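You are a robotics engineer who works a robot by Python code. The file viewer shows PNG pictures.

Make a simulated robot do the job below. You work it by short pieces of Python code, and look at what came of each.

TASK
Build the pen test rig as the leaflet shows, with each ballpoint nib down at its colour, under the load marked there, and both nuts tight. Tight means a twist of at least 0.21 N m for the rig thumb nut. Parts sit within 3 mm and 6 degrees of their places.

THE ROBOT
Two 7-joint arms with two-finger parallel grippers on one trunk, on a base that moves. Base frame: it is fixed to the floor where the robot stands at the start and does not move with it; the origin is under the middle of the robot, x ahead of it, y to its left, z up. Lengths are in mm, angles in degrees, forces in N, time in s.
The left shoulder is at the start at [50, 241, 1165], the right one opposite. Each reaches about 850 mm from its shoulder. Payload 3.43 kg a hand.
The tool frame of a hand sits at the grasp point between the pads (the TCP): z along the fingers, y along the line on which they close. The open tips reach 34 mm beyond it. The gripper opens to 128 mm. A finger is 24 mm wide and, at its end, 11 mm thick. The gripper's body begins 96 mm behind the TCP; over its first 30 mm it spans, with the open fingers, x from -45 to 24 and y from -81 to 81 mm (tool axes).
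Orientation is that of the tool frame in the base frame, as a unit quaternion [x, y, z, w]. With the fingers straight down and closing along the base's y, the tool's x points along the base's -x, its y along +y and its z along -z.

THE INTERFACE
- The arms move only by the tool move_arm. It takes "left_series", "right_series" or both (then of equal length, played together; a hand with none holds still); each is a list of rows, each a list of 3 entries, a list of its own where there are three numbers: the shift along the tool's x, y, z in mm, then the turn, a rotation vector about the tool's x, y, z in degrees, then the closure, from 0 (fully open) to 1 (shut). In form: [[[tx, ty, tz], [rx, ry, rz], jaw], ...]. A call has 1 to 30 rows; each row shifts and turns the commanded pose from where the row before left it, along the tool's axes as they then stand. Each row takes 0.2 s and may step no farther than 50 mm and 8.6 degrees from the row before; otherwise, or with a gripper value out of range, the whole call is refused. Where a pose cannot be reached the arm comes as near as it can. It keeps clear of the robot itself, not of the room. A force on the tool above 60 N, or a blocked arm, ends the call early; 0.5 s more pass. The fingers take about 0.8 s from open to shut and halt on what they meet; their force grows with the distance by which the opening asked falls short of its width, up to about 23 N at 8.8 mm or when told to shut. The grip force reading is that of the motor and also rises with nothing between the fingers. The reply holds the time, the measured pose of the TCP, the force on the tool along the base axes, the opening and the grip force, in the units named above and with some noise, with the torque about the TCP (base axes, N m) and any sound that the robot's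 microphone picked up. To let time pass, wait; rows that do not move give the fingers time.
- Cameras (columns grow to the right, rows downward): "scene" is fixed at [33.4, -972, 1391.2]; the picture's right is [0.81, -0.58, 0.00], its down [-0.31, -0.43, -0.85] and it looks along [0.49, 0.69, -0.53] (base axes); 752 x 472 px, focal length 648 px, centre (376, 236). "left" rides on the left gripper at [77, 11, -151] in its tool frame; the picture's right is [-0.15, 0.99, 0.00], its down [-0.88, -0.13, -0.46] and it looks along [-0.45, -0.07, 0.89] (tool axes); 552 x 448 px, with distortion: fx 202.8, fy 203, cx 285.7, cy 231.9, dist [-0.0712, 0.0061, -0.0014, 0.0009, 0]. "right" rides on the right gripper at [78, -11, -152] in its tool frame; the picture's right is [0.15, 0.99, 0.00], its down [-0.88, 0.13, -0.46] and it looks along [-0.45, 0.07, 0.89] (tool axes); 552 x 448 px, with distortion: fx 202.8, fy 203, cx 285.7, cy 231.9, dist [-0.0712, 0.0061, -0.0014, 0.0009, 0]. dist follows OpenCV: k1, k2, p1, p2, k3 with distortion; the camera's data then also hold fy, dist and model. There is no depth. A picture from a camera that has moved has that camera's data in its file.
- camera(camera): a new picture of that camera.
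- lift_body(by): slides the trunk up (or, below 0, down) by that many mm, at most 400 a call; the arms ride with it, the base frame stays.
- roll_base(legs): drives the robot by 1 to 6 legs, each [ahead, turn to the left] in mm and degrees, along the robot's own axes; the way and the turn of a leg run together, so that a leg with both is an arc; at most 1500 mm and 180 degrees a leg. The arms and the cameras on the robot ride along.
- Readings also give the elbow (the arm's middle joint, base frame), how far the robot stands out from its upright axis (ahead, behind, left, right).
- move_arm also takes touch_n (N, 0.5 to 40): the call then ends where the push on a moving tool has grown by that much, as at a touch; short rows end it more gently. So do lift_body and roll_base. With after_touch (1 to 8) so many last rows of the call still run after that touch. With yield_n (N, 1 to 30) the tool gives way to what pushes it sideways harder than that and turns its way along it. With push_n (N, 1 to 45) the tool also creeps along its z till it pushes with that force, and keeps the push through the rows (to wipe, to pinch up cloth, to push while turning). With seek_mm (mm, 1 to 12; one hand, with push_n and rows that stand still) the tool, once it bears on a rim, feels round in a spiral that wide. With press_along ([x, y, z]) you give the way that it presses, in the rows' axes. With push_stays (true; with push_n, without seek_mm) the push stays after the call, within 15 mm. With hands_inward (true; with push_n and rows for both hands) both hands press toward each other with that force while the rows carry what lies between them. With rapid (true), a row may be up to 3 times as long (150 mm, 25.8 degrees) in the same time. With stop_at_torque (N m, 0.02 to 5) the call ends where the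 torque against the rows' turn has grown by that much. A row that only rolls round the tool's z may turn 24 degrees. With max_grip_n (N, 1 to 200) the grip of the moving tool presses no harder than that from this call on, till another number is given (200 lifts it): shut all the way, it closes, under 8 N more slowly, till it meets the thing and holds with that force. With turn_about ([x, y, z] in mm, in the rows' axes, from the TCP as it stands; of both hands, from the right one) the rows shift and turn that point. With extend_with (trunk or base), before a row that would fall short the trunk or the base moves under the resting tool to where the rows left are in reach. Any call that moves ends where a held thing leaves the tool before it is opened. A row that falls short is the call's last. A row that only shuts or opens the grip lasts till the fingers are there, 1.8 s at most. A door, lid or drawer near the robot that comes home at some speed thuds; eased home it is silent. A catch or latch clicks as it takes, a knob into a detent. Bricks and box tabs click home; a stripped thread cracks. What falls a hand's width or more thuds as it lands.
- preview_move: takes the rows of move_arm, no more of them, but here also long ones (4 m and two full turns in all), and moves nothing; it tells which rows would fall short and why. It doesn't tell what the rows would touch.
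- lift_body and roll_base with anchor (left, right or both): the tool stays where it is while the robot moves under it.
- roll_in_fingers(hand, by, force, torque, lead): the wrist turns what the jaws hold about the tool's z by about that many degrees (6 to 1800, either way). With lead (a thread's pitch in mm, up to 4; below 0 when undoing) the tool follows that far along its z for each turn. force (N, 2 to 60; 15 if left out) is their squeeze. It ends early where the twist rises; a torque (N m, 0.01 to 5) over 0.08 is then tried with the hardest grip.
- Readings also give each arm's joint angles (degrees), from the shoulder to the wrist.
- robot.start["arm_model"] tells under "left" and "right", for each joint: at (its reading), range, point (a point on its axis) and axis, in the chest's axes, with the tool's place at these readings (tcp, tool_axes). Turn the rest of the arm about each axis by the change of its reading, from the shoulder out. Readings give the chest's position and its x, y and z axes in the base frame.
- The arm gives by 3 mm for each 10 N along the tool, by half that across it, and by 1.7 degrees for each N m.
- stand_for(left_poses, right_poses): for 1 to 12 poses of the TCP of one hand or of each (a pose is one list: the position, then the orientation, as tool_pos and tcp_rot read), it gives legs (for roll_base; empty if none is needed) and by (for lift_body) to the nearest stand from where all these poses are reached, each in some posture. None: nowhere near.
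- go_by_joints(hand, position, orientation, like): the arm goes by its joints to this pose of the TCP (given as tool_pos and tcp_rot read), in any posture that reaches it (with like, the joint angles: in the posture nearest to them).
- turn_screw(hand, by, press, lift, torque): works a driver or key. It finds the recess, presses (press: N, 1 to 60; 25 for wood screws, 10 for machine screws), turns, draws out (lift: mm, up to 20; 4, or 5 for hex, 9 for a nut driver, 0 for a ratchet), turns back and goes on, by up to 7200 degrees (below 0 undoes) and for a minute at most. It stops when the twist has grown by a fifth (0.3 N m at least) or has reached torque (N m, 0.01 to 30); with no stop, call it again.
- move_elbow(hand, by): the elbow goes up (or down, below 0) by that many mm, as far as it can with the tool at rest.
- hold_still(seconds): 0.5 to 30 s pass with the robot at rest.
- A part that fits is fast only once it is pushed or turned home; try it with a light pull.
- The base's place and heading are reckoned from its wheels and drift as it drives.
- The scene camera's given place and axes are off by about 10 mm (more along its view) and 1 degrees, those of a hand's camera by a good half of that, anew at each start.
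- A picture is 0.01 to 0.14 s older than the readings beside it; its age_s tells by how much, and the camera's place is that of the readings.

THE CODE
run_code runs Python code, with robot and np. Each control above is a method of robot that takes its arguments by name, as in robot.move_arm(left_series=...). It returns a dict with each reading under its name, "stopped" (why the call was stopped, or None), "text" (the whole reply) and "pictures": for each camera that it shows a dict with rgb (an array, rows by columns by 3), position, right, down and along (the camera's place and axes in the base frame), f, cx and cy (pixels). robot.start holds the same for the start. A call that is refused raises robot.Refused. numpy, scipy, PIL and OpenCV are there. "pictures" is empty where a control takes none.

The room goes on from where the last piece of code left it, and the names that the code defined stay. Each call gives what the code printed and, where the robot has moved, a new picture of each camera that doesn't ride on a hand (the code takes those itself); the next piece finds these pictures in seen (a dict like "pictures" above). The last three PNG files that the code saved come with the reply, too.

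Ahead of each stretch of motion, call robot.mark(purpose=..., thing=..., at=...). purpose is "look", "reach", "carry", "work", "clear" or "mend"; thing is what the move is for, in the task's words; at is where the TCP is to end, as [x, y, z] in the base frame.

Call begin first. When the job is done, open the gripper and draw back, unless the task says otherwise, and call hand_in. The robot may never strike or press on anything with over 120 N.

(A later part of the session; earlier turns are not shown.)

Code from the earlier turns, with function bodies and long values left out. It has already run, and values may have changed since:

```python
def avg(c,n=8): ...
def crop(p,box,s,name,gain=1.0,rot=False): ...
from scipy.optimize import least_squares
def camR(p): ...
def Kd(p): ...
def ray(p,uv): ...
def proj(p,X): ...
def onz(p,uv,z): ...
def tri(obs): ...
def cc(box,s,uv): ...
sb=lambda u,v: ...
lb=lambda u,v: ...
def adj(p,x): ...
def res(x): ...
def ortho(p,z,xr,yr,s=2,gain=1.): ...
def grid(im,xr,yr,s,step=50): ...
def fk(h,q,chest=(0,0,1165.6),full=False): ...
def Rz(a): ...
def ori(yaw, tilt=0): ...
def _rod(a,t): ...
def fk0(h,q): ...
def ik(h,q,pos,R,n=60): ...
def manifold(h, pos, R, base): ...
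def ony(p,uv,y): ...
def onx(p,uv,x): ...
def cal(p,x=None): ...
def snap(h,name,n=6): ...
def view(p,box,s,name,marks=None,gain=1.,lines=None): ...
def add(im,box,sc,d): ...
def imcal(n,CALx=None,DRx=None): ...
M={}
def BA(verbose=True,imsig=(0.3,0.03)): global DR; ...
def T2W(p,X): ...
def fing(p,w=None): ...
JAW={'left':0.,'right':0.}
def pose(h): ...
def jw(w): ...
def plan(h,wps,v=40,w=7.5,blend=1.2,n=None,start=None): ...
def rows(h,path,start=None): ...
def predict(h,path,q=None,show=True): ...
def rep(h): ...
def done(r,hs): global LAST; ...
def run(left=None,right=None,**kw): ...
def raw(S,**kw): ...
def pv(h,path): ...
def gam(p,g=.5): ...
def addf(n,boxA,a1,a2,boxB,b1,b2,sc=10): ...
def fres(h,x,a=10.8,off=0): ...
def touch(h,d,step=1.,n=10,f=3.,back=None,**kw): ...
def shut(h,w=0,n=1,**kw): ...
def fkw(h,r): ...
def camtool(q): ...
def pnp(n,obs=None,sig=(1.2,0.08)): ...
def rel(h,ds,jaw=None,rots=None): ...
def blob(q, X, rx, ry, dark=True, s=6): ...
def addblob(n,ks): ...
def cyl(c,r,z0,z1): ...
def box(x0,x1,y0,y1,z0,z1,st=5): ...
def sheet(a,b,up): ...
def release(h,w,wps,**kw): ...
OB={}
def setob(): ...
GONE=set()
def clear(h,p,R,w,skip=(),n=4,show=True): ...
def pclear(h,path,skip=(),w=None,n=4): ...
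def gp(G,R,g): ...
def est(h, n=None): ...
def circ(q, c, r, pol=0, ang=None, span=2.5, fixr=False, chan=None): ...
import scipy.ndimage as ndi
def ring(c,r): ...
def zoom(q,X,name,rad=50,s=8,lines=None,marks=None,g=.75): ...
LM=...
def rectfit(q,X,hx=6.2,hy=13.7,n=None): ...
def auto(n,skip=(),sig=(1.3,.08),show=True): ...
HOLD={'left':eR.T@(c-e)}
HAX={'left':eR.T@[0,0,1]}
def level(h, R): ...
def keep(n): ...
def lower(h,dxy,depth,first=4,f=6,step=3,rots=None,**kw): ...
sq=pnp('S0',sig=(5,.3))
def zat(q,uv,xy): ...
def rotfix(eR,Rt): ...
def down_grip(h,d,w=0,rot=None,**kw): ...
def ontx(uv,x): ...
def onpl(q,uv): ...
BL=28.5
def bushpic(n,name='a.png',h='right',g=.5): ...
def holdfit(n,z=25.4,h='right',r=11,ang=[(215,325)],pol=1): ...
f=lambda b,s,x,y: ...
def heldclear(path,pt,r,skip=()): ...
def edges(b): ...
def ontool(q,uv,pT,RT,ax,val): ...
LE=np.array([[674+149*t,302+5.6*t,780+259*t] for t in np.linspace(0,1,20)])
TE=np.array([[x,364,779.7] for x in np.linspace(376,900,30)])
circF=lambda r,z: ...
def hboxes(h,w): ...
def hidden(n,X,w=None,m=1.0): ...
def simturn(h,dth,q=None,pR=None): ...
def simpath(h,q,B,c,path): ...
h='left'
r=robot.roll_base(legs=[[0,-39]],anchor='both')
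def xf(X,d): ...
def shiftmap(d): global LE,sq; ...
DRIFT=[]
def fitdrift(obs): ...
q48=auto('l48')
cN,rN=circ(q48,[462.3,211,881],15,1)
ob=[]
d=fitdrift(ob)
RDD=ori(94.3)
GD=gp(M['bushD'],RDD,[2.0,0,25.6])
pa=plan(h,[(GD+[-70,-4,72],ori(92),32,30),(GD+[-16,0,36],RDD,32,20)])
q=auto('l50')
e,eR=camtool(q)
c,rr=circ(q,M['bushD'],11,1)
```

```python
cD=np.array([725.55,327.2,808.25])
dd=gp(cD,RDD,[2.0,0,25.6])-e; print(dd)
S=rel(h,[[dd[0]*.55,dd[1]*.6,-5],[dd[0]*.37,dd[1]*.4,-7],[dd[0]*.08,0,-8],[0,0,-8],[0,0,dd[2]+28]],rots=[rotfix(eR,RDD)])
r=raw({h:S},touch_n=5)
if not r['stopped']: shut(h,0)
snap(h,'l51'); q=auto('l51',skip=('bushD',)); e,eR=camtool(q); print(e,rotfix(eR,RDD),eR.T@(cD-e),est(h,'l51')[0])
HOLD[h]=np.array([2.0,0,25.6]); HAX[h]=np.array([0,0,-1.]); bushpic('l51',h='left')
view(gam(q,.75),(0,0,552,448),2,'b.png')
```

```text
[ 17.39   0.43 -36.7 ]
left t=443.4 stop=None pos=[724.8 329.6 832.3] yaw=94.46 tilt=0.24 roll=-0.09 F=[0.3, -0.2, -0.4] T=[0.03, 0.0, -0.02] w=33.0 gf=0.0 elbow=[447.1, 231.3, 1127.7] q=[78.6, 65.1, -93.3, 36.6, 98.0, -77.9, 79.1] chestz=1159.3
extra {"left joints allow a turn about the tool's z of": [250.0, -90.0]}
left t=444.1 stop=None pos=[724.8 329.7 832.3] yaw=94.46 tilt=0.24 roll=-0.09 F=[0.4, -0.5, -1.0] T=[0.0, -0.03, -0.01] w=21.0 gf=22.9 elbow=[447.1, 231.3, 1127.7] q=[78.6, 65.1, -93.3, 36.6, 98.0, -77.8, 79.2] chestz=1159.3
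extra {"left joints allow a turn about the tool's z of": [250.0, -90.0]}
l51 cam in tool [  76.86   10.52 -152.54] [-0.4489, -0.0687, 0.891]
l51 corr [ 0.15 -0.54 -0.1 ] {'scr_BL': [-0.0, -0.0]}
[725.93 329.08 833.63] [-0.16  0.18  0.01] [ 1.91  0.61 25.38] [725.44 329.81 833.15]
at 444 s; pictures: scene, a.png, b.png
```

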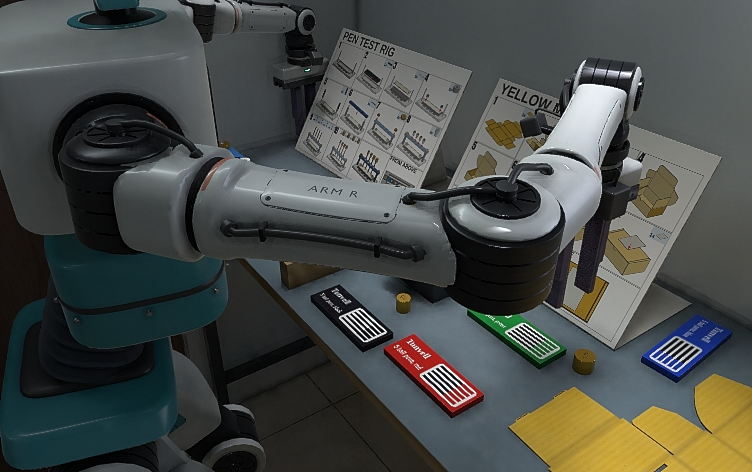

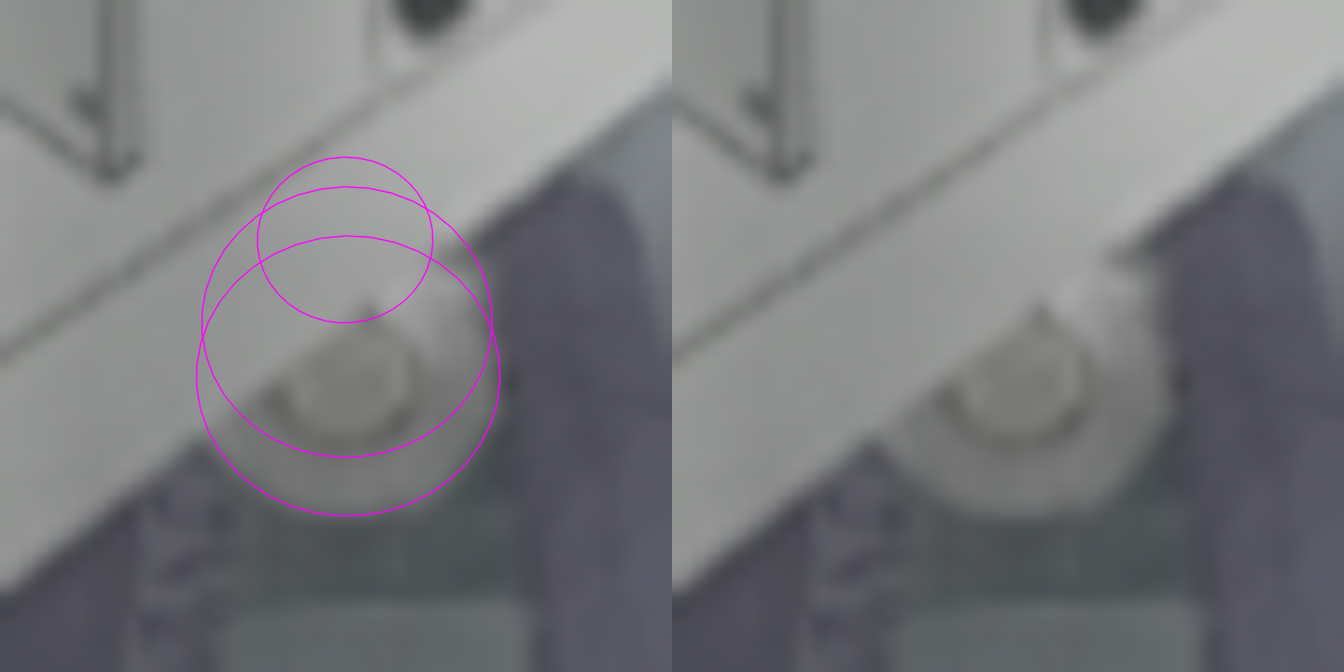

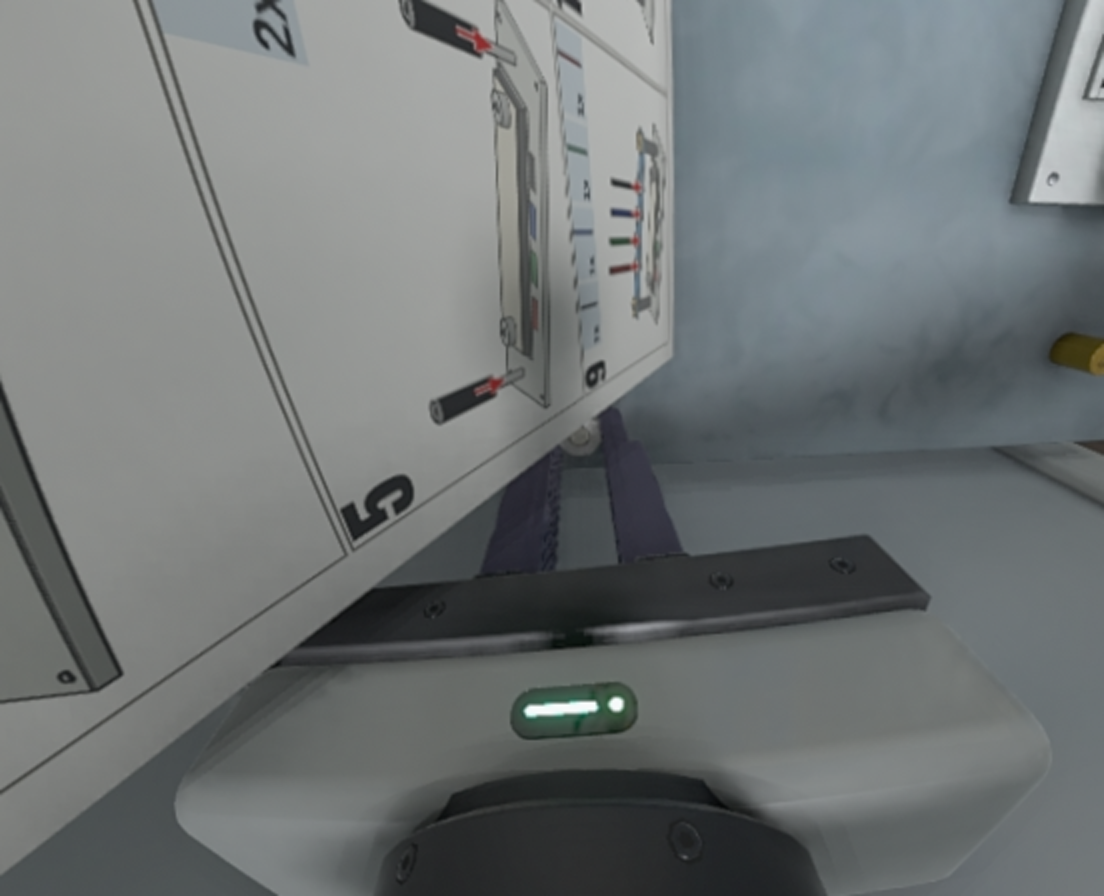

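```python
HOLD[h]=np.array([1.8,0,25.3]); GONE.add('bushD'); setob()
p,Rn=pose(h); P1=np.array([580,250,955.])
pa=plan(h,[(p+[-2,0,14],Rn,None,14),(p+[-25,-1,45],Rn,None,22),(p+[-75,-8,80],ori(91),None,32),(P1,ori(88),None,38)])
Q,E=predict(h,pa); pclear(h,pa,w=21,skip=('table',)); heldclear(pa,[HOLD[h]+[0,0,z] for z in (5,15,22)],11,skip=('table',))
simturn('left',40.5,Q[-1],(P1,ori(88))); simturn('right',40.5)
robot.mark(purpose='carry',thing='white bush',at=gp(M['H0']+[0,0,10.6],ori(88),HOLD[h]).tolist())
run(left=pa)
snap(h,'l52'); bushpic('l52',h='left')
```

```text
left elbow end [ 287.  310. 1158.] ymax 310.0 zmin 1131.0 q end [ 94.  99. -88. 100.  91. -96. 103.] margin [76. 48. 53. 36. 66. 19. 69.]
path clear [('ledge', (6.5, 'back', 0)), ('leaflet', (6.6, 'back', 0)), ('wall', (8.1, 'body', 0)), ('nutLp', (92.0, 'tip1', 8))]
held clear [('leaflet', (14.2, 0)), ('ledge', (17.5, 2)), ('wall', (48.6, 0)), ('bar', (97.5, 8))]
left turn: q [ 93.  25. -89.  54.  91. -93.  91.] margin [76. 48. 58. 44. 73. 19. 68.] elbow [ 280.  247. 1173.] ymax 316.0
right turn: q [ 84. 112. -81. 117. -87.  92. -57.] margin [ 82.  35.  65.  27.  71.  19. 112.] elbow [ 331. -720. 1172.] ymax -703.0
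left t=446.4 stop=None pos=[580.1 250.9 957. ] yaw=88.06 tilt=-0.24 roll=0.08 F=[-0.3, 0.0, 0.3] T=[0.01, 0.03, -0.04] w=21.0 gf=22.7 elbow=[285.0, 310.8, 1160.1] q=[93.6, 98.7, -87.1, 99.7, 90.9, -96.5, 103.0] chestz=1159.3
extra {"left joints allow a turn about the tool's z of": [270.0, -60.0]}
l52 cam in tool [  76.46   11.04 -150.86] [-0.4513, -0.0669, 0.8899]
at 446 s; pictures: scene, a.png
```

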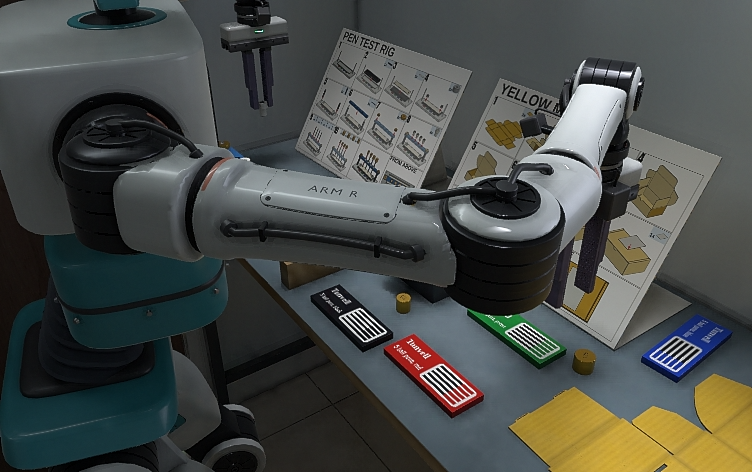

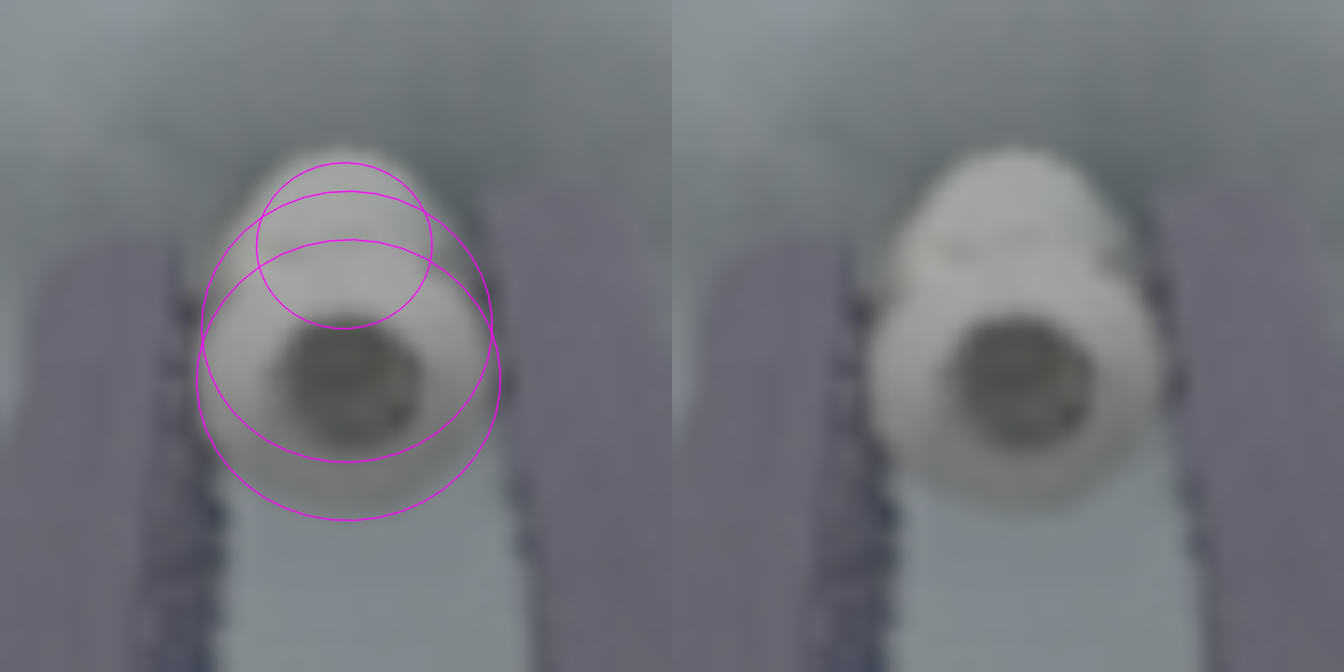

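```python
r=robot.roll_base(legs=[[0,40]],anchor='both'); done(r,['left','right']); print(r['robot x, y, heading'],r['chest position'])
snap(h,'l53'); q=imcal('l53'); snap('right','r26'); qr=imcal('r26')
for k in ('H1','H2','H3'): M['b'+k]=M[k]+[0,0,10.6]; LM['b'+k]=(11.15,1)
view(gam(q,.75),(0,0,552,448),2,'a.png',lines=[LE,ring(M['H0'],7.5),ring(M['wL'],9.7),ring(M['nutLtop'],14),ring(M['bH1'],11),ring(M['scr_BL'],2.5)])
view(gam(qr,.75),(100,0,450,300),3,'b.png',lines=[ring(M['wD'],13.7)],marks={k:M[k] for k in ('rFL','rBL','rFR','gFL','gBL','gFR')})
```

```text
left t=453.0 stop=None pos=[570.2 259.1 955.3] yaw=88.87 tilt=-0.17 roll=0.32 F=[1.1, 0.5, -0.2] T=[0.02, 0.0, 0.01] w=21.0 gf=23.1 elbow=[268.6, 250.9, 1180.7] q=[93.6, 25.4, -91.1, 54.9, 92.4, -92.3, 91.1] chestz=1161.5
right t=453.0 stop=None pos=[ 604.6 -569.2  946.4] yaw=-90.16 tilt=-0.08 roll=0.24 F=[-0.1, -0.2, 0.5] T=[-0.01, 0.03, 0.04] w=45.6 gf=0.1 elbow=[344.7, -716.9, 1169.0] q=[86.0, 111.1, -83.1, 116.9, -87.4, 91.8, -56.6] chestz=1161.5
[135.8, -214.9, 27.4] [134.5, -220.2, 1161.5]
l53 cam in tool [  76.48   12.25 -151.61] [-0.4518, -0.0707, 0.8894]
r26 cam in tool [  78.29  -10.07 -152.43] [-0.4512, 0.0662, 0.8899]
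at 453 s; pictures: scene, a.png, b.png
```

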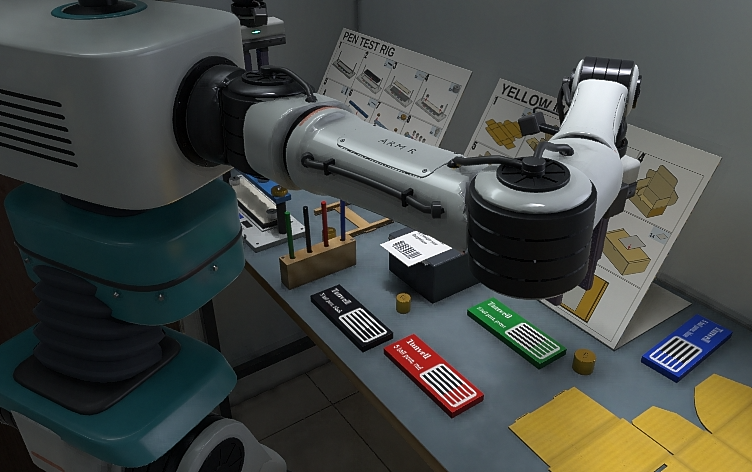

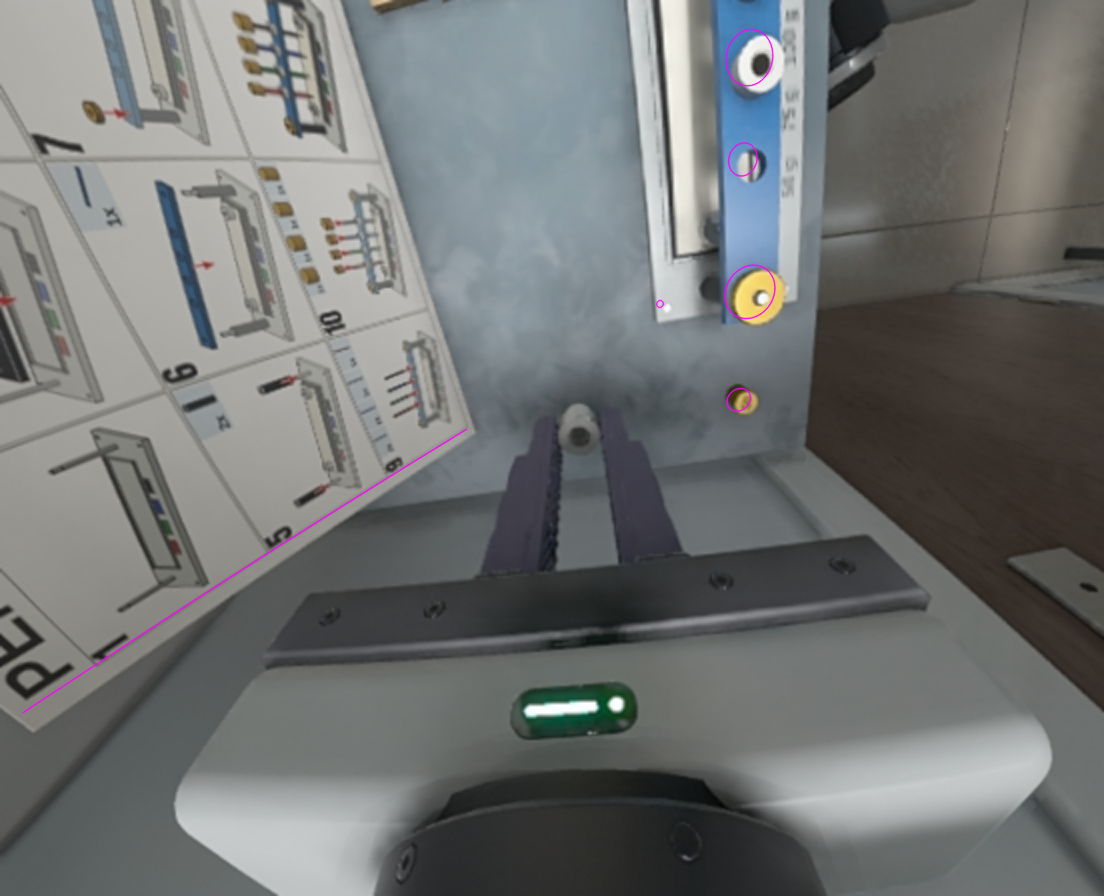

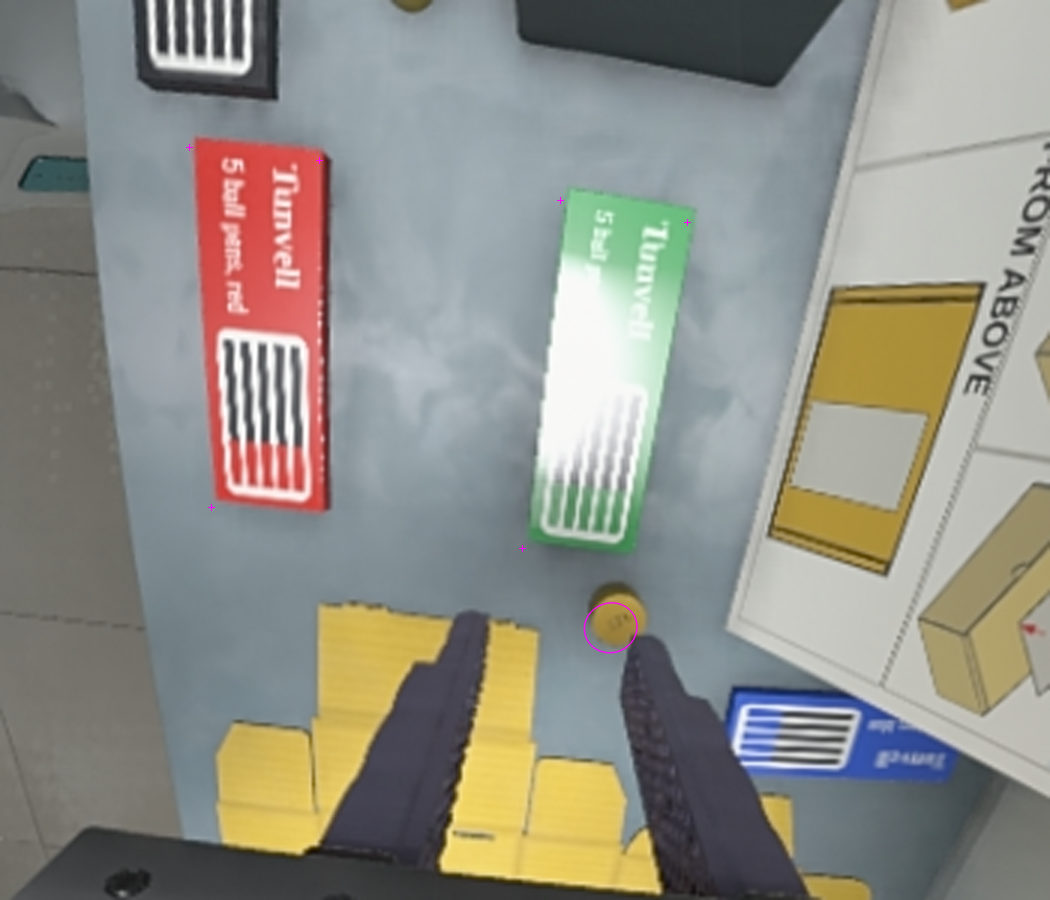

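```python
f3=lambda x,y:(100+(x+.5)/3-.5,(y+.5)/3-.5)
obR=[('r26',M['rFL'],f3(195,139)),('r26',M['gFL'],f3(569,189)),('r26',M['gBL'],f3(696,210)),('r26',M['gFR'],f3(529,541)),('r26',M['rFR'],f3(216,500))]
ob=[('l53',M['H0'],(751/2-.25,163/2-.25)),('l53',M['wL'],(746/2-.25,402/2-.25)),('l53',M['scr_BL'],(666/2-.25,307/2-.25)),('l53',M['nutLtop'],(761/2-.25,297/2-.25))]+obR
d=fitdrift(ob)
ob=[]
for k,pol in [('H0',0),('wL',1),('scr_BL',LM['scr_BL'][1]),('nutLtop',1),('bH1',1)]:
    c,_=circ(q,xf(M[k],d),LM[k][0],pol,span=2); ob.append(('l53',M[k],proj(q,c)[0]))
c,_=circ(qr,xf(M['wD'],d),13.7,0,span=2.5); 
d=fitdrift(ob+obR); print(c,xf(M['wD'],d))
shiftmap(d)
print({k:M[k].round(1) for k in ('H0','H1','H2','H3','red_top','green_top','blue_top','black_top','wL','wB','wC','wD')})
```

```text
drift [-0.06  0.02  0.52] res [ 0.7  0.6 -0.4  0.3  0.8 -0.1 -3.3 -1.1  0.6  0.2 -1.8  0.1 -0.2 -0.3 -0.4 -0.4 -1.9 -0.3 -0.2  0.6  1.1 -0.9  1.3  1.3 -0.6 -0.2 -0.4  0.1  0.3  1.2]
circle [460.73 145.77 870.1 ] d=15.26 inl 65 / 72
circle [435.88 304.12 801.96] d=18.99 inl 55 / 72
circle [494.21 221.58 790.69] d=5.11 inl 63 / 72
circle [460.23 211.68 881.  ] d=28.20 inl 58 / 72
circle [459.67 105.46 880.7 ] d=22.30 inl 70 / 72
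circle [ 642.09 -589.1   801.68] d=27.76 inl 54 / 72
drift [-0.45  0.96  0.44] res [ 1.2 -0.5 -0.2  0.2  0.2 -0.2 -0.  -0.1 -2.8  0.5  1.2 -0.1 -1.2  0.1 -0.3  0.2 -0.3 -0.7 -2.  -0.2 -0.3  0.8  0.8 -0.9  1.1  1.  -1.2  0.1 -0.4  0.2  0.5
  0.6]
[ 642.09 -589.1   801.68] [ 641.06 -589.1   801.68]
{'H0': array([462.2, 145.8, 870.1]), 'H1': array([462.3, 105.8, 870.1]), 'H2': array([462.5,  65.8, 870.1]), 'H3': array([462.6,  25.8, 870.1]), 'red_top': array([ 473. , -179.6,  912.2]), 'green_top': array([ 409.1, -177.2,  912.1]), 'blue_top': array([ 508.7, -179.8,  912.3]), 'black_top': array([ 441.3, -177. ,  912.2]), 'wL': array([437.8, 303.7, 802. ]), 'wB': array([ 515.6, -341.2,  801.5]), 'wC': array([ 525.1, -100.4,  802.1]), 'wD': array([ 641.1, -589.1,  801.7])}
at 453 s; pictures: none, as the robot has not moved
```

```python
R=ori(85); p,_=pose(h)
tg=gp(M['H0']+[0,0,BL+5],R,HOLD[h])
pa=plan(h,[(tg+[18,14,26],R,None,40),(tg+[0,0,13],R,None,20),(tg,R,None,10)])
predict(h,pa); pclear(h,pa,w=21); heldclear(pa,[HOLD[h]+[0,0,z] for z in (5,15,22)],9)
robot.mark(purpose='carry',thing='white bush',at=(tg-[0,0,23]).tolist())
run(left=pa)
snap(h,'l54'); q=auto('l54',skip=('H0','bH1','bH2','bH3')); e,eR=camtool(q); print(e,rotfix(eR,R),'target',tg,est(h,'l54')[0])
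Bc=e+eR@HOLD[h]; print(Bc)
for k in ('bH1','bH2','bH3'): circ(q,M[k],11,1,span=1.8)
zoom(q,M['H0']+[0,0,15],'a.png',rad=55,s=8,g=.55,lines=[ring(Bc,11),ring(M['H0'],7.55),ring(M['bH1'],11)])
```

```text
left elbow end [ 202.  298. 1169.] ymax 298.0 zmin 1169.0 q end [ 92.  41. -92. 102.  91. -89. 119.] margin [76. 51. 55. 42. 71. 23. 53.]
path clear [('bar', (24.9, 'tip-1', 7)), ('nutLp', (40.3, 'tip1', 7)), ('postLp', (42.3, 'tip1', 3)), ('spL', (56.1, 'tip1', 7))]
held clear [('bar', (2.6, 7)), ('nutLp', (35.4, 3)), ('postLp', (42.1, 3)), ('spL', (52.5, 7))]
left t=454.9 stop=None pos=[462.9 147.5 929. ] yaw=85.22 tilt=-0.15 roll=-0.33 F=[0.6, -0.1, -0.3] T=[-0.01, 0.01, -0.03] w=21.0 gf=23.2 elbow=[202.7, 300.2, 1170.6] q=[92.3, 40.8, -92.1, 101.7, 91.5, -88.7, 118.9] chestz=1160.3
extra {"left joints allow a turn about the tool's z of": [290.0, -50.0]}
l54 cam in tool [  75.6    11.69 -152.27] [-0.451, -0.0651, 0.8902]
l54 corr [ 1.14 -0.95 -1.24] {'scr_FR': [0.2, 0.1], 'scr_BR': [-0.2, 0.1], 'red': [0.1, -0.0], 'green': [-0.1, -0.1], 'blue': [-0.2, -0.2], 'black': [0.1, -0.0]}
[463.4  148.07 929.05] [ 0.15  0.3  -0.22] target [462.32 147.6  928.9 ] [462.89 148.19 929.46]
[463.38 146.21 903.75]
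circle [461.96 106.27 880.7 ] d=22.27 inl 67 / 72
circle [462.9   66.51 880.7 ] d=21.69 inl 72 / 72
circle [463.1   26.03 880.7 ] d=22.35 inl 72 / 72
box (np.int64(235), np.int64(156), np.int64(345), np.int64(266)) scale 8
at 455 s; pictures: scene, a.png
```

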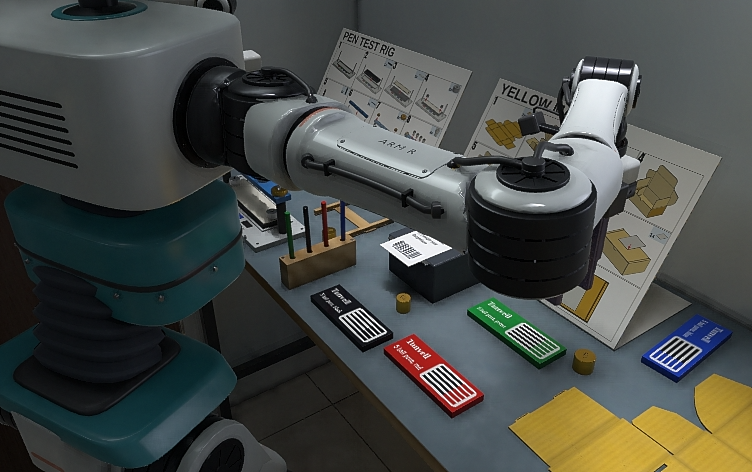

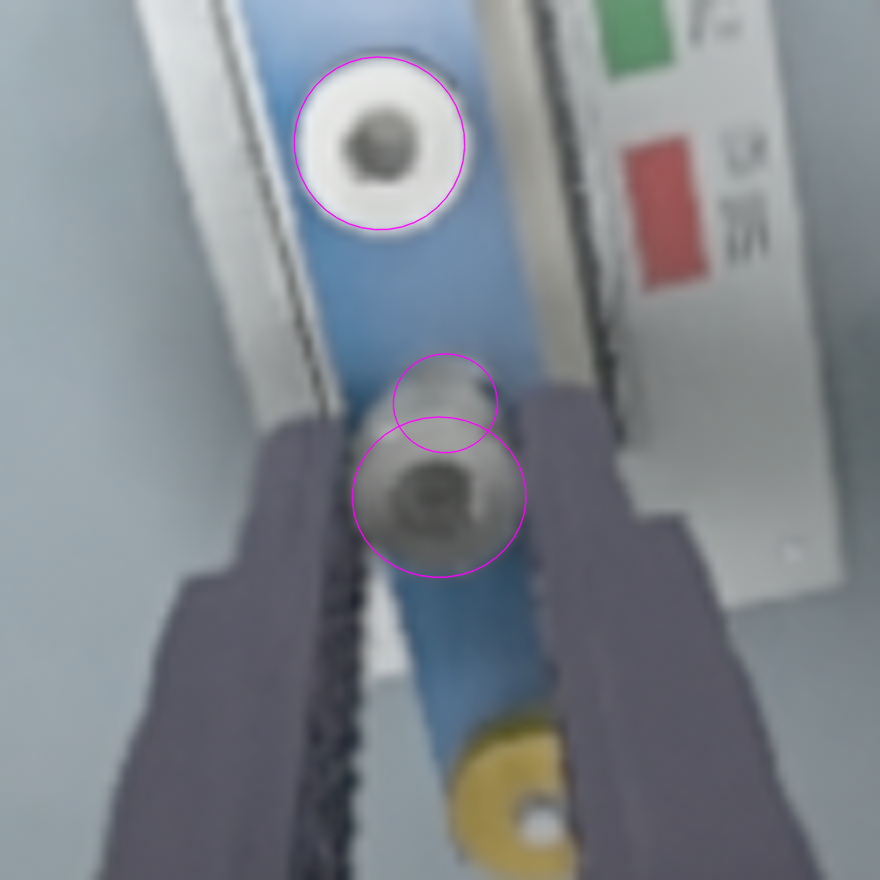

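```python
r=lower(h,(-1.3,0.0),25,first=2.0,f=5,step=3,rots=[rotfix(eR,R)])
print(est(h)[0])
```

```text
left t=456.3 stop=stopped in row 4 (left hand): the force on the tool changed by as much as was asked; the commanded pose now lies on the row's line, as far along as the tool got pos=[460.6 148.6 923.9] yaw=84.73 tilt=0.24 roll=0.09 F=[-0.3, 0.5, 0.7] T=[-0.03, 0.01, 0.01] w=21.0 gf=22.9 elbow=[201.8, 298.6, 1166.5] q=[91.8, 40.8, -92.4, 102.0, 91.0, -88.7, 118.5] chestz=1160.2
extra {"left joints allow a turn about the tool's z of": [290.0, -50.0], 'stopped in row 4 (left hand)': "the force on the tool changed by as much as was asked; the commanded pose now lies on the row's line, as far along as the tool got"}
[460.73 148.21 923.85]
at 456 s; pictures: scene
```

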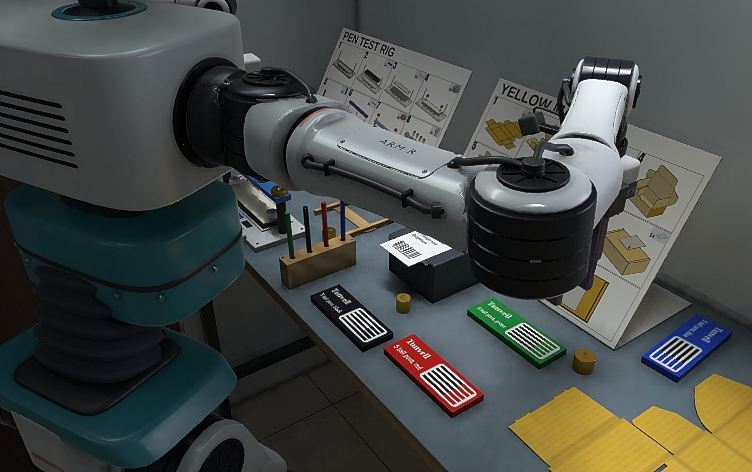

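```python
snap(h,'l55'); q=auto('l55',skip=('H0','bH1','bH2','bH3')); e,eR=camtool(q); print(e,rotfix(eR,R),est(h,'l55')[0])
Bc=e+eR@HOLD[h]; print(Bc)
for k in ('bH1','bH2','bH3'): circ(q,M[k],11,1,span=1.8)
circ(q,Bc,4.9,-1,span=1.8)
zoom(q,M['H0']+[0,0,15],'a.png',rad=55,s=8,g=.55,lines=[ring(Bc,11),ring(M['H0'],7.55),ring(M['bH1'],11)])
bushpic('l55','b.png',h='left')
```

```text
l55 cam in tool [  76.99   10.96 -150.41] [-0.4493, -0.0667, 0.891]
l55 corr [ 0.32 -0.16  0.55] {'scr_FR': [0.2, -0.0], 'scr_BR': [-0.1, 0.0], 'red': [0.1, 0.0], 'green': [-0.1, 0.0], 'blue': [-0.1, -0.1], 'black': [0.0, 0.0]}
[461.13 148.22 923.76] [-0.16 -0.03  0.32] [460.75 148.27 923.64]
[460.94 146.5  898.45]
circle [461.81 106.09 880.7 ] d=22.18 inl 72 / 72
circle [462.78  66.36 880.7 ] d=21.66 inl 68 / 72
circle [463.01  25.9  880.7 ] d=22.35 inl 72 / 72
circle [461.84 146.5  898.45] d=10.53 inl 54 / 72
box (np.int64(233), np.int64(158), np.int64(343), np.int64(268)) scale 8
at 456 s; pictures: a.png, b.png
```

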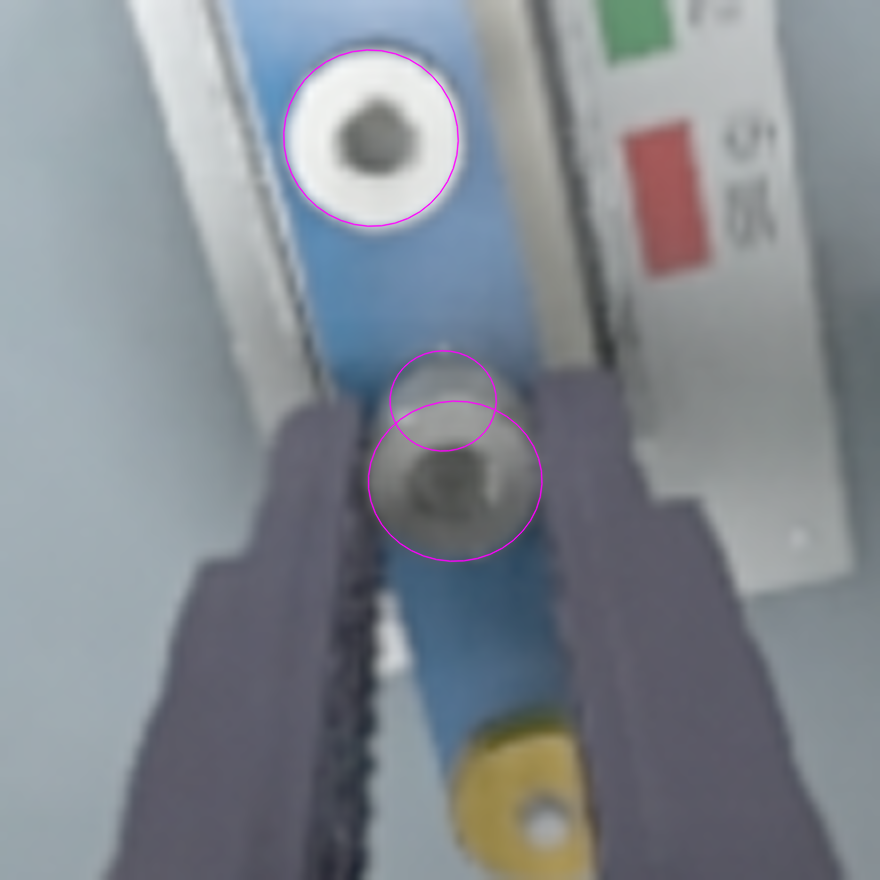

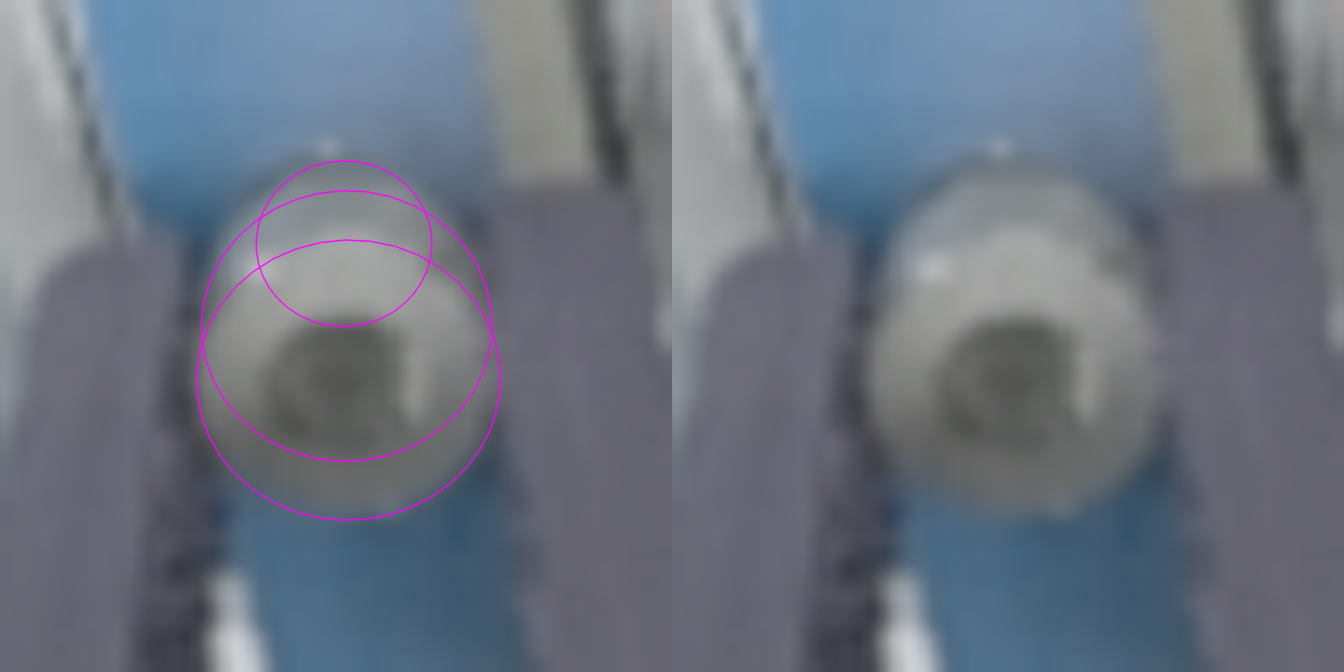

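```python
robot.mark(purpose='mend',thing='white bush',at=[462.3,147.7,906.0])
S=rel(h,[[0.85,-0.35,0.4],[0,0,-1.0],[0,0,-2]]+[[0,0,-3]]*6)
r=raw({h:S},touch_n=5); print(est(h)[0])
```

```text
left t=458.7 stop=stopped in row 9 (left hand): the force on the tool changed by as much as was asked; the commanded pose now lies on the row's line, as far along as the tool got pos=[462.1 146.7 906.8] yaw=84.73 tilt=0.24 roll=0.09 F=[-0.7, 0.6, 0.2] T=[-0.03, -0.01, 0.02] w=21.0 gf=23.1 elbow=[202.8, 300.1, 1160.0] q=[89.9, 40.5, -92.9, 101.5, 89.2, -87.3, 118.5] chestz=1160.2
extra {"left joints allow a turn about the tool's z of": [290.0, -50.0], 'stopped in row 9 (left hand)': "the force on the tool changed by as much as was asked; the commanded pose now lies on the row's line, as far along as the tool got"}
[462.36 147.43 907.13]
at 459 s; pictures: scene
```

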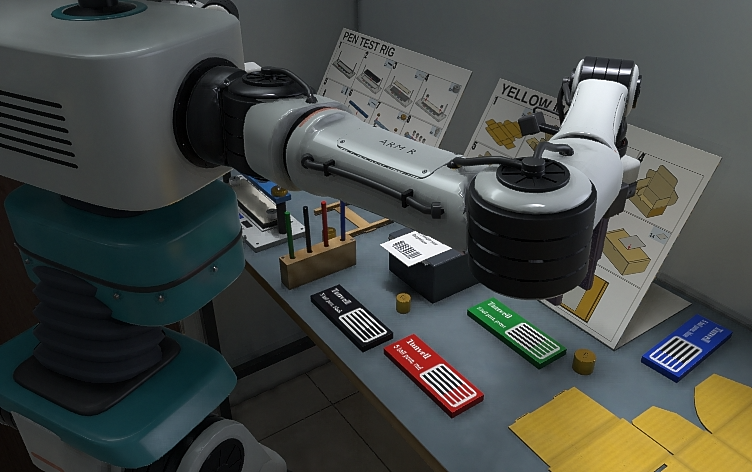

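```python
GONE.add('H0'); M['bH0']=M['H0']+[0,0,10.6]; LM['bH0']=(11.15,1)
def oldcam(n,upto=0):
    # a picture from before the base turns, put into the present frame
    qq=dict(imcal(n))
    for d_ in DRIFT[upto:]:
        qq['position']=xf(qq['position'],d_)
        for k in ('right','down','along'): qq[k]=Rz(d_[2])@np.array(qq[k])
    return qq
q23=oldcam('r23'); q22=oldcam('r22'); q19=oldcam('r19')
PEN=['red','green','blue','black']
def penlines(top,bot,r=4,q=None):
    top=np.array(top,float); bot=np.array(bot,float); v=np.cross(bot-top,q['position']-top); v/=np.linalg.norm(v)
    return [np.linspace(top+s*r*v,bot+s*r*v,8) for s in (-1,1)]+[ring(top,r)]
L=[]
for k in PEN: t=M[k+'_top']; L+=penlines(t,[t[0],t[1],830],q=q23)
view(gam(q23,.8),(320,0,480,280),4,'a.png',lines=L)
L=[]
for k in PEN: t=M[k+'_top']; L+=penlines(t,[t[0],t[1],830],q=q19)
view(gam(q19,.8),(0,140,180,230),7,'b.png',lines=L)
q48=oldcam('l48'); view(gam(q48,.8),(90,60,230,230),6,'c.png')
```

```text
at 459 s; pictures: a.png, b.png, c.png
```

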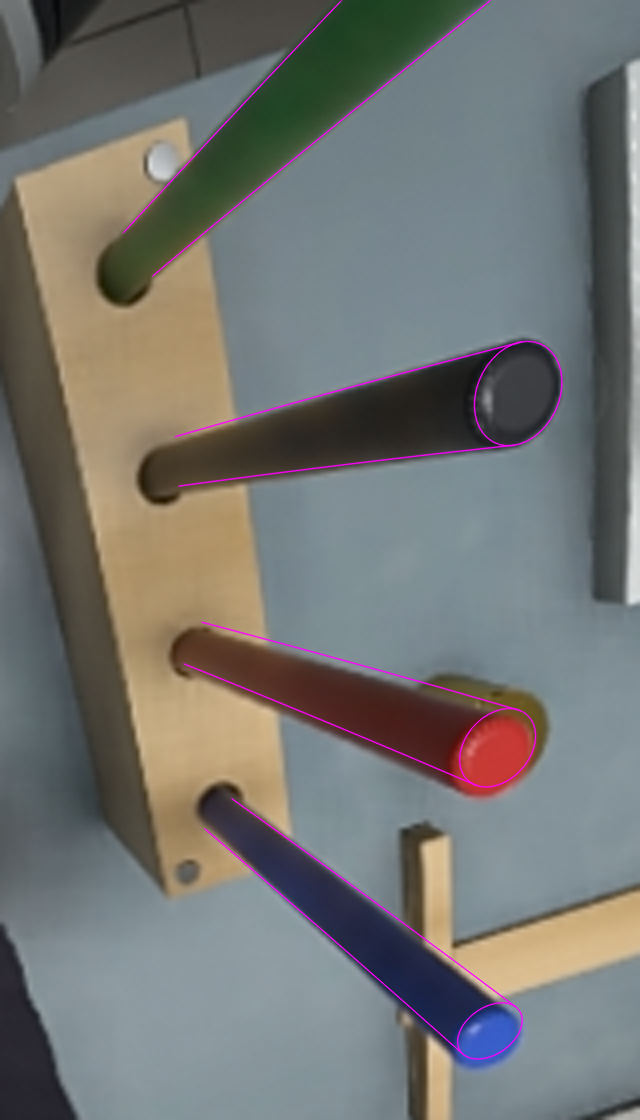

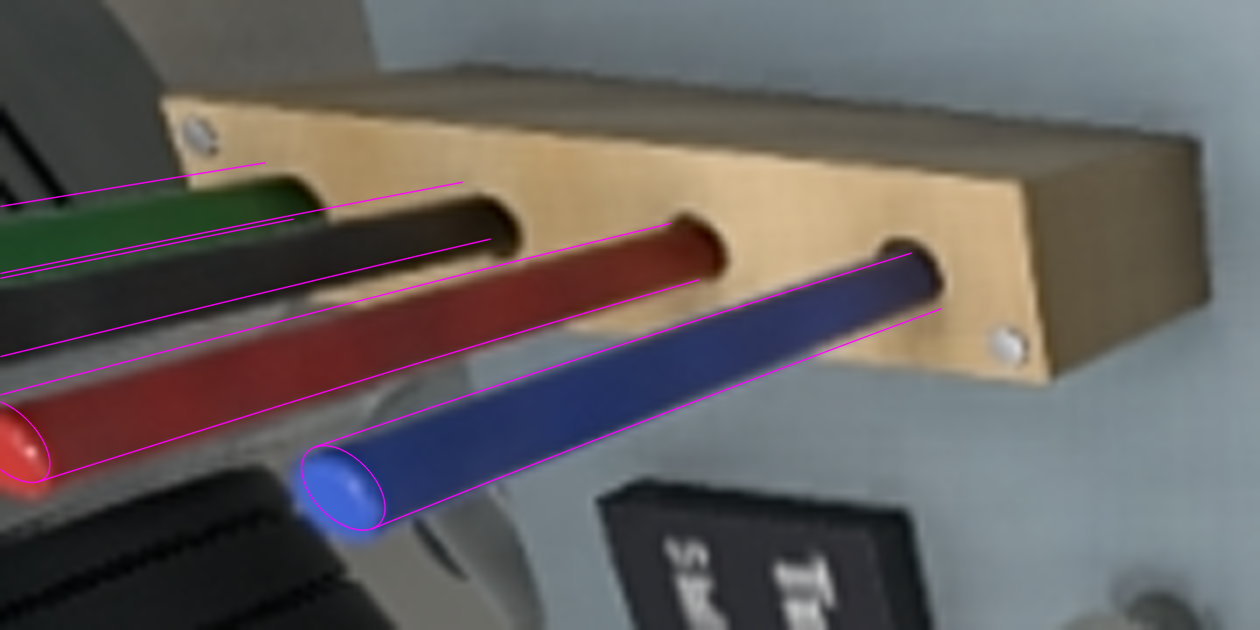

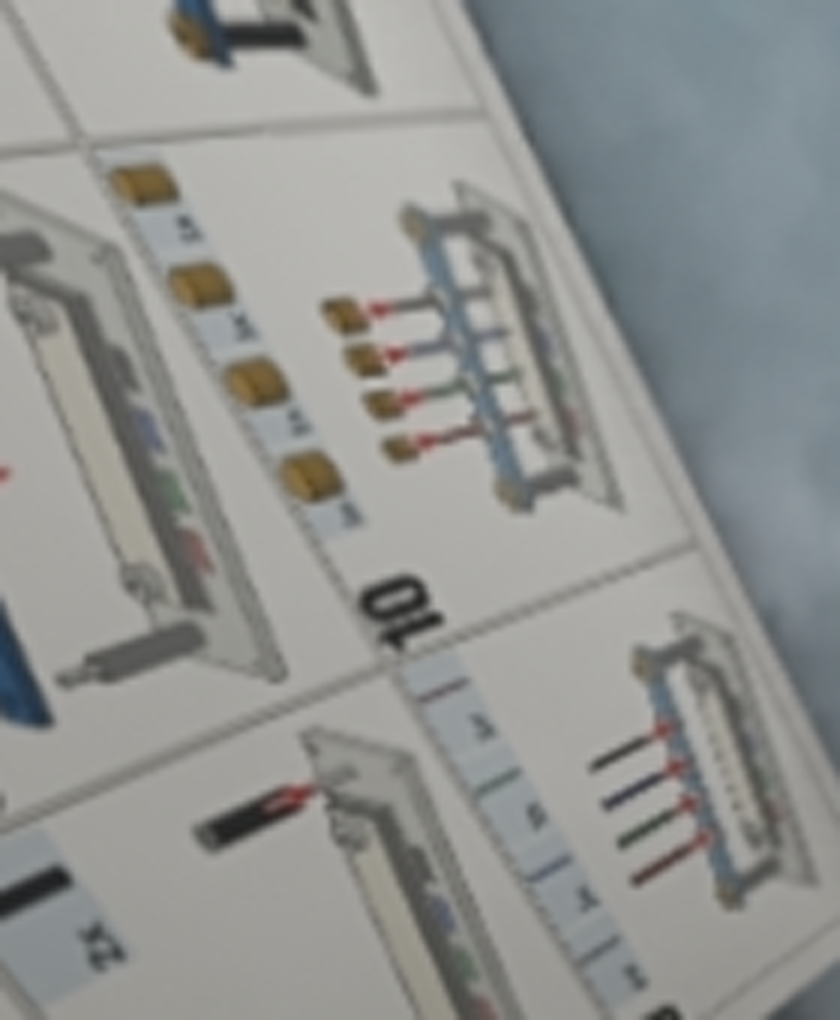

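```python
fa=lambda x,y:(320+(x+.5)/4-.5,(y+.5)/4-.5); fb=lambda x,y:((x+.5)/7-.5,140+(y+.5)/7-.5)
q19c=q19
s1=tri([(q23,fa(162,162)),(q19,fb(200,135))]); s2=tri([(q23,fa(187,872)),(q19,fb(1008,345))]); print(s1,s2)
def edgepts(q,top,bot,r=4.,ts=np.linspace(.08,.9,30),span=2.5):
    # edge points of a rod on both sides
    top=np.array(top,float); bot=np.array(bot,float); v=np.cross(bot-top,q['position']-top); v/=np.linalg.norm(v)
    img=np.sqrt(np.clip(q['rgb'].astype(np.float32),0,None)); out=[]
    for s in (-1,1):
        rs=np.arange(-span,span+.01,.1)
        X=top+ts[:,None,None]*(bot-top)+(s*(r+rs))[None,:,None]*v
        uv=proj(q,X.reshape(-1,3)).reshape(len(ts),len(rs),2)
        pr=np.stack([ndi.map_coordinates(img[...,k],[uv[...,1],uv[...,0]],order=3,mode='nearest') for k in range(3)],-1)
        g=np.linalg.norm(ndi.gaussian_filter1d(pr,2.5,axis=1,order=1),axis=2); i=g.argmax(1)
        for a in range(len(ts)):
            u=uv[a,i[a]]
            if 0<i[a]<len(rs)-1 and 2<u[0]<q['rgb'].shape[1]-3 and 2<u[1]<q['rgb'].shape[0]-3: out.append((s,u))
    return out
def rodfit(qs,top,bot,r=4.,prior=3.,ts=np.linspace(.08,.9,30),it=2):
    top=np.array(top,float); bot=np.array(bot,float); t0,b0=top.copy(),bot.copy()
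    for k in range(it):
        D=[]
        for i,q in enumerate(qs):
            for s,u in edgepts(q,top,bot,r,ts[i] if isinstance(ts,list) else ts,span=2.5 if k==0 else 1.5): D.append((q['position'],np.ravel(ray(q,u)[1]),s,i))
        O=np.array([d[0] for d in D]);V=np.array([d[1] for d in D]);Sg=np.array([d[2] for d in D]);I=np.array([d[3] for d in D])
        def res(x):
            t=np.r_[x[:2],top[2]]; b=np.r_[x[2:4],bot[2]]; n=np.cross(V,b-t); n/=np.linalg.norm(n,axis=1)[:,None]
            return np.r_[(((O-t)*n).sum(1)-Sg*x[4+I])/.15,(x[:2]-t0[:2])/prior,(x[2:4]-b0[:2])/prior]
        s=least_squares(res,np.r_[top[:2],bot[:2],[r]*len(qs)],loss='cauchy'); top[:2]=s.x[:2]; bot[:2]=s.x[2:4]
    print('rod top',top.round(2),'bot',bot.round(2),'r',s.x[4:].round(2),'inl',int((np.abs(s.fun[:-4])<2).sum()),'/',len(D),'lean',(np.degrees((top-bot)[:2]/(top-bot)[2])).round(2))
    return top,bot
Ssc=avg('scene',8); sq2=dict(sq); sq2['rgb']=Ssc['rgb']
AX={}
for k in PEN:
    t=M[k+'_top']; print(k,t.round(2)); AX[k]=rodfit([q23,q22,q19,sq2],t,[t[0],-178.2,828])
```

```text
(array([ 397.77, -170.51,  829.48]), [[-0.0, 0.0], [-0.0, -0.0]]) (array([ 519.61, -187.9 ,  830.21]), [[0.3, -0.2], [0.2, 0.3]])
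red [ 472.98 -179.6   912.21]
rod top [ 475.31 -178.05  912.21] bot [ 475.71 -177.88  828.  ] r [4.15 3.58 5.   4.7 ] inl 159 / 240 lean [-0.27 -0.11]
green [ 409.1  -177.23  912.13]
rod top [ 408.5  -176.59  912.13] bot [ 410.02 -178.77  828.  ] r [4.06 2.94 4.58 3.94] inl 130 / 199 lean [-1.03  1.49]
blue [ 508.74 -179.84  912.28]
rod top [ 510.21 -179.95  912.28] bot [ 509.66 -178.39  828.  ] r [4.   3.91 3.78 4.88] inl 204 / 240 lean [ 0.37 -1.06]
black [ 441.33 -177.02  912.15]
rod top [ 441.27 -177.22  912.15] bot [ 442.27 -178.47  828.  ] r [4.07 3.01 4.18 3.71] inl 148 / 224 lean [-0.68  0.86]
at 459 s; pictures: none, as the robot has not moved
```

```python
M['hs1']=s1[0]; M['hs2']=s2[0]; M['hs1'][2]=M['hs2'][2]=829.8
for k in ('bH0','bH1','bH2','bH3'): OB[k]=cyl(M[k],11,870,881)
RP=ori(45); p,Rn=pose(h); T=M['red_top']+[0.5,0.3,0]
G=gp(T,RP,[0,0,6]); 
wps=[(p+[0,0,35],Rn,34,25),(p+[2,-45,68],ori(78),30,45),(G+[-2,45,58],ori(50),24,45),(G+[0,0,40],RP,24,22)]
JAW_=JAW[h]; JAW[h]=jw(34); pa=plan(h,wps); JAW[h]=JAW_; pclear(h,pa,skip=('bar','bH0')); clear(h,G,RP,24,skip=('pen_red',))
robot.mark(purpose='reach',thing='red ballpoint',at=G.tolist())
release(h,34,wps)
snap(h,'l56'); q=auto('l56'); e,eR=camtool(q); print(e,rotfix(eR,RP),est(h,'l56')[0])
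L=[]
for k in PEN: L+=penlines(*AX[k],q=q)
view(gam(q,.75),(200,120,380,300),6,'a.png',lines=L,marks={k:M[k] for k in ('hs1','hs2')})
view(gam(q,.75),(0,0,552,448),2,'b.png')
```

```text
path clear [('pen_black', (13.1, 'tip1', 11)), ('pen_red', (14.5, 'tip1', 11)), ('pen_blue', (15.1, 'tip-1', 11)), ('bH1', (20.7, 'tip-1', 0))]
clear [('pen_black', (4.8, 'tip1')), ('pen_blue', (8.8, 'tip-1')), ('pen_green', (35.5, 'fing1')), ('holder', (54.2, 'tip1'))]
left elbow end [ 365.  101. 1190.] ymax 297.0 zmin 1163.0 q end [ 96.  -8. -89.  92.  95. -90. 118.] margin [73. 15. 55. 39. 67. 22. 50.]
left t=462.3 stop=None pos=[ 473.6 -178.3  959.8] yaw=45.03 tilt=0.34 roll=0.23 F=[-0.1, -0.1, 0.7] T=[0.02, 0.01, 0.02] w=23.6 gf=0.0 elbow=[365.3, 101.0, 1188.4] q=[95.4, -7.9, -88.1, 91.8, 95.2, -91.3, 117.8] chestz=1160.9
extra {"left joints allow a turn about the tool's z of": [290.0, -50.0]}
l56 cam in tool [  76.02   10.82 -151.02] [-0.4492, -0.0642, 0.8912]
l56 corr [ 0.16 -0.09  0.42] {'scr_FR': [-0.0, 0.1], 'wB': [0.0, -0.2], 'green': [0.0, 0.1], 'blue': [-0.1, 0.1]}
[ 474.45 -178.    960.12] [-0.35  0.02 -0.01] [ 474.17 -177.94  960.22]
at 462 s; pictures: scene, a.png, b.png
```

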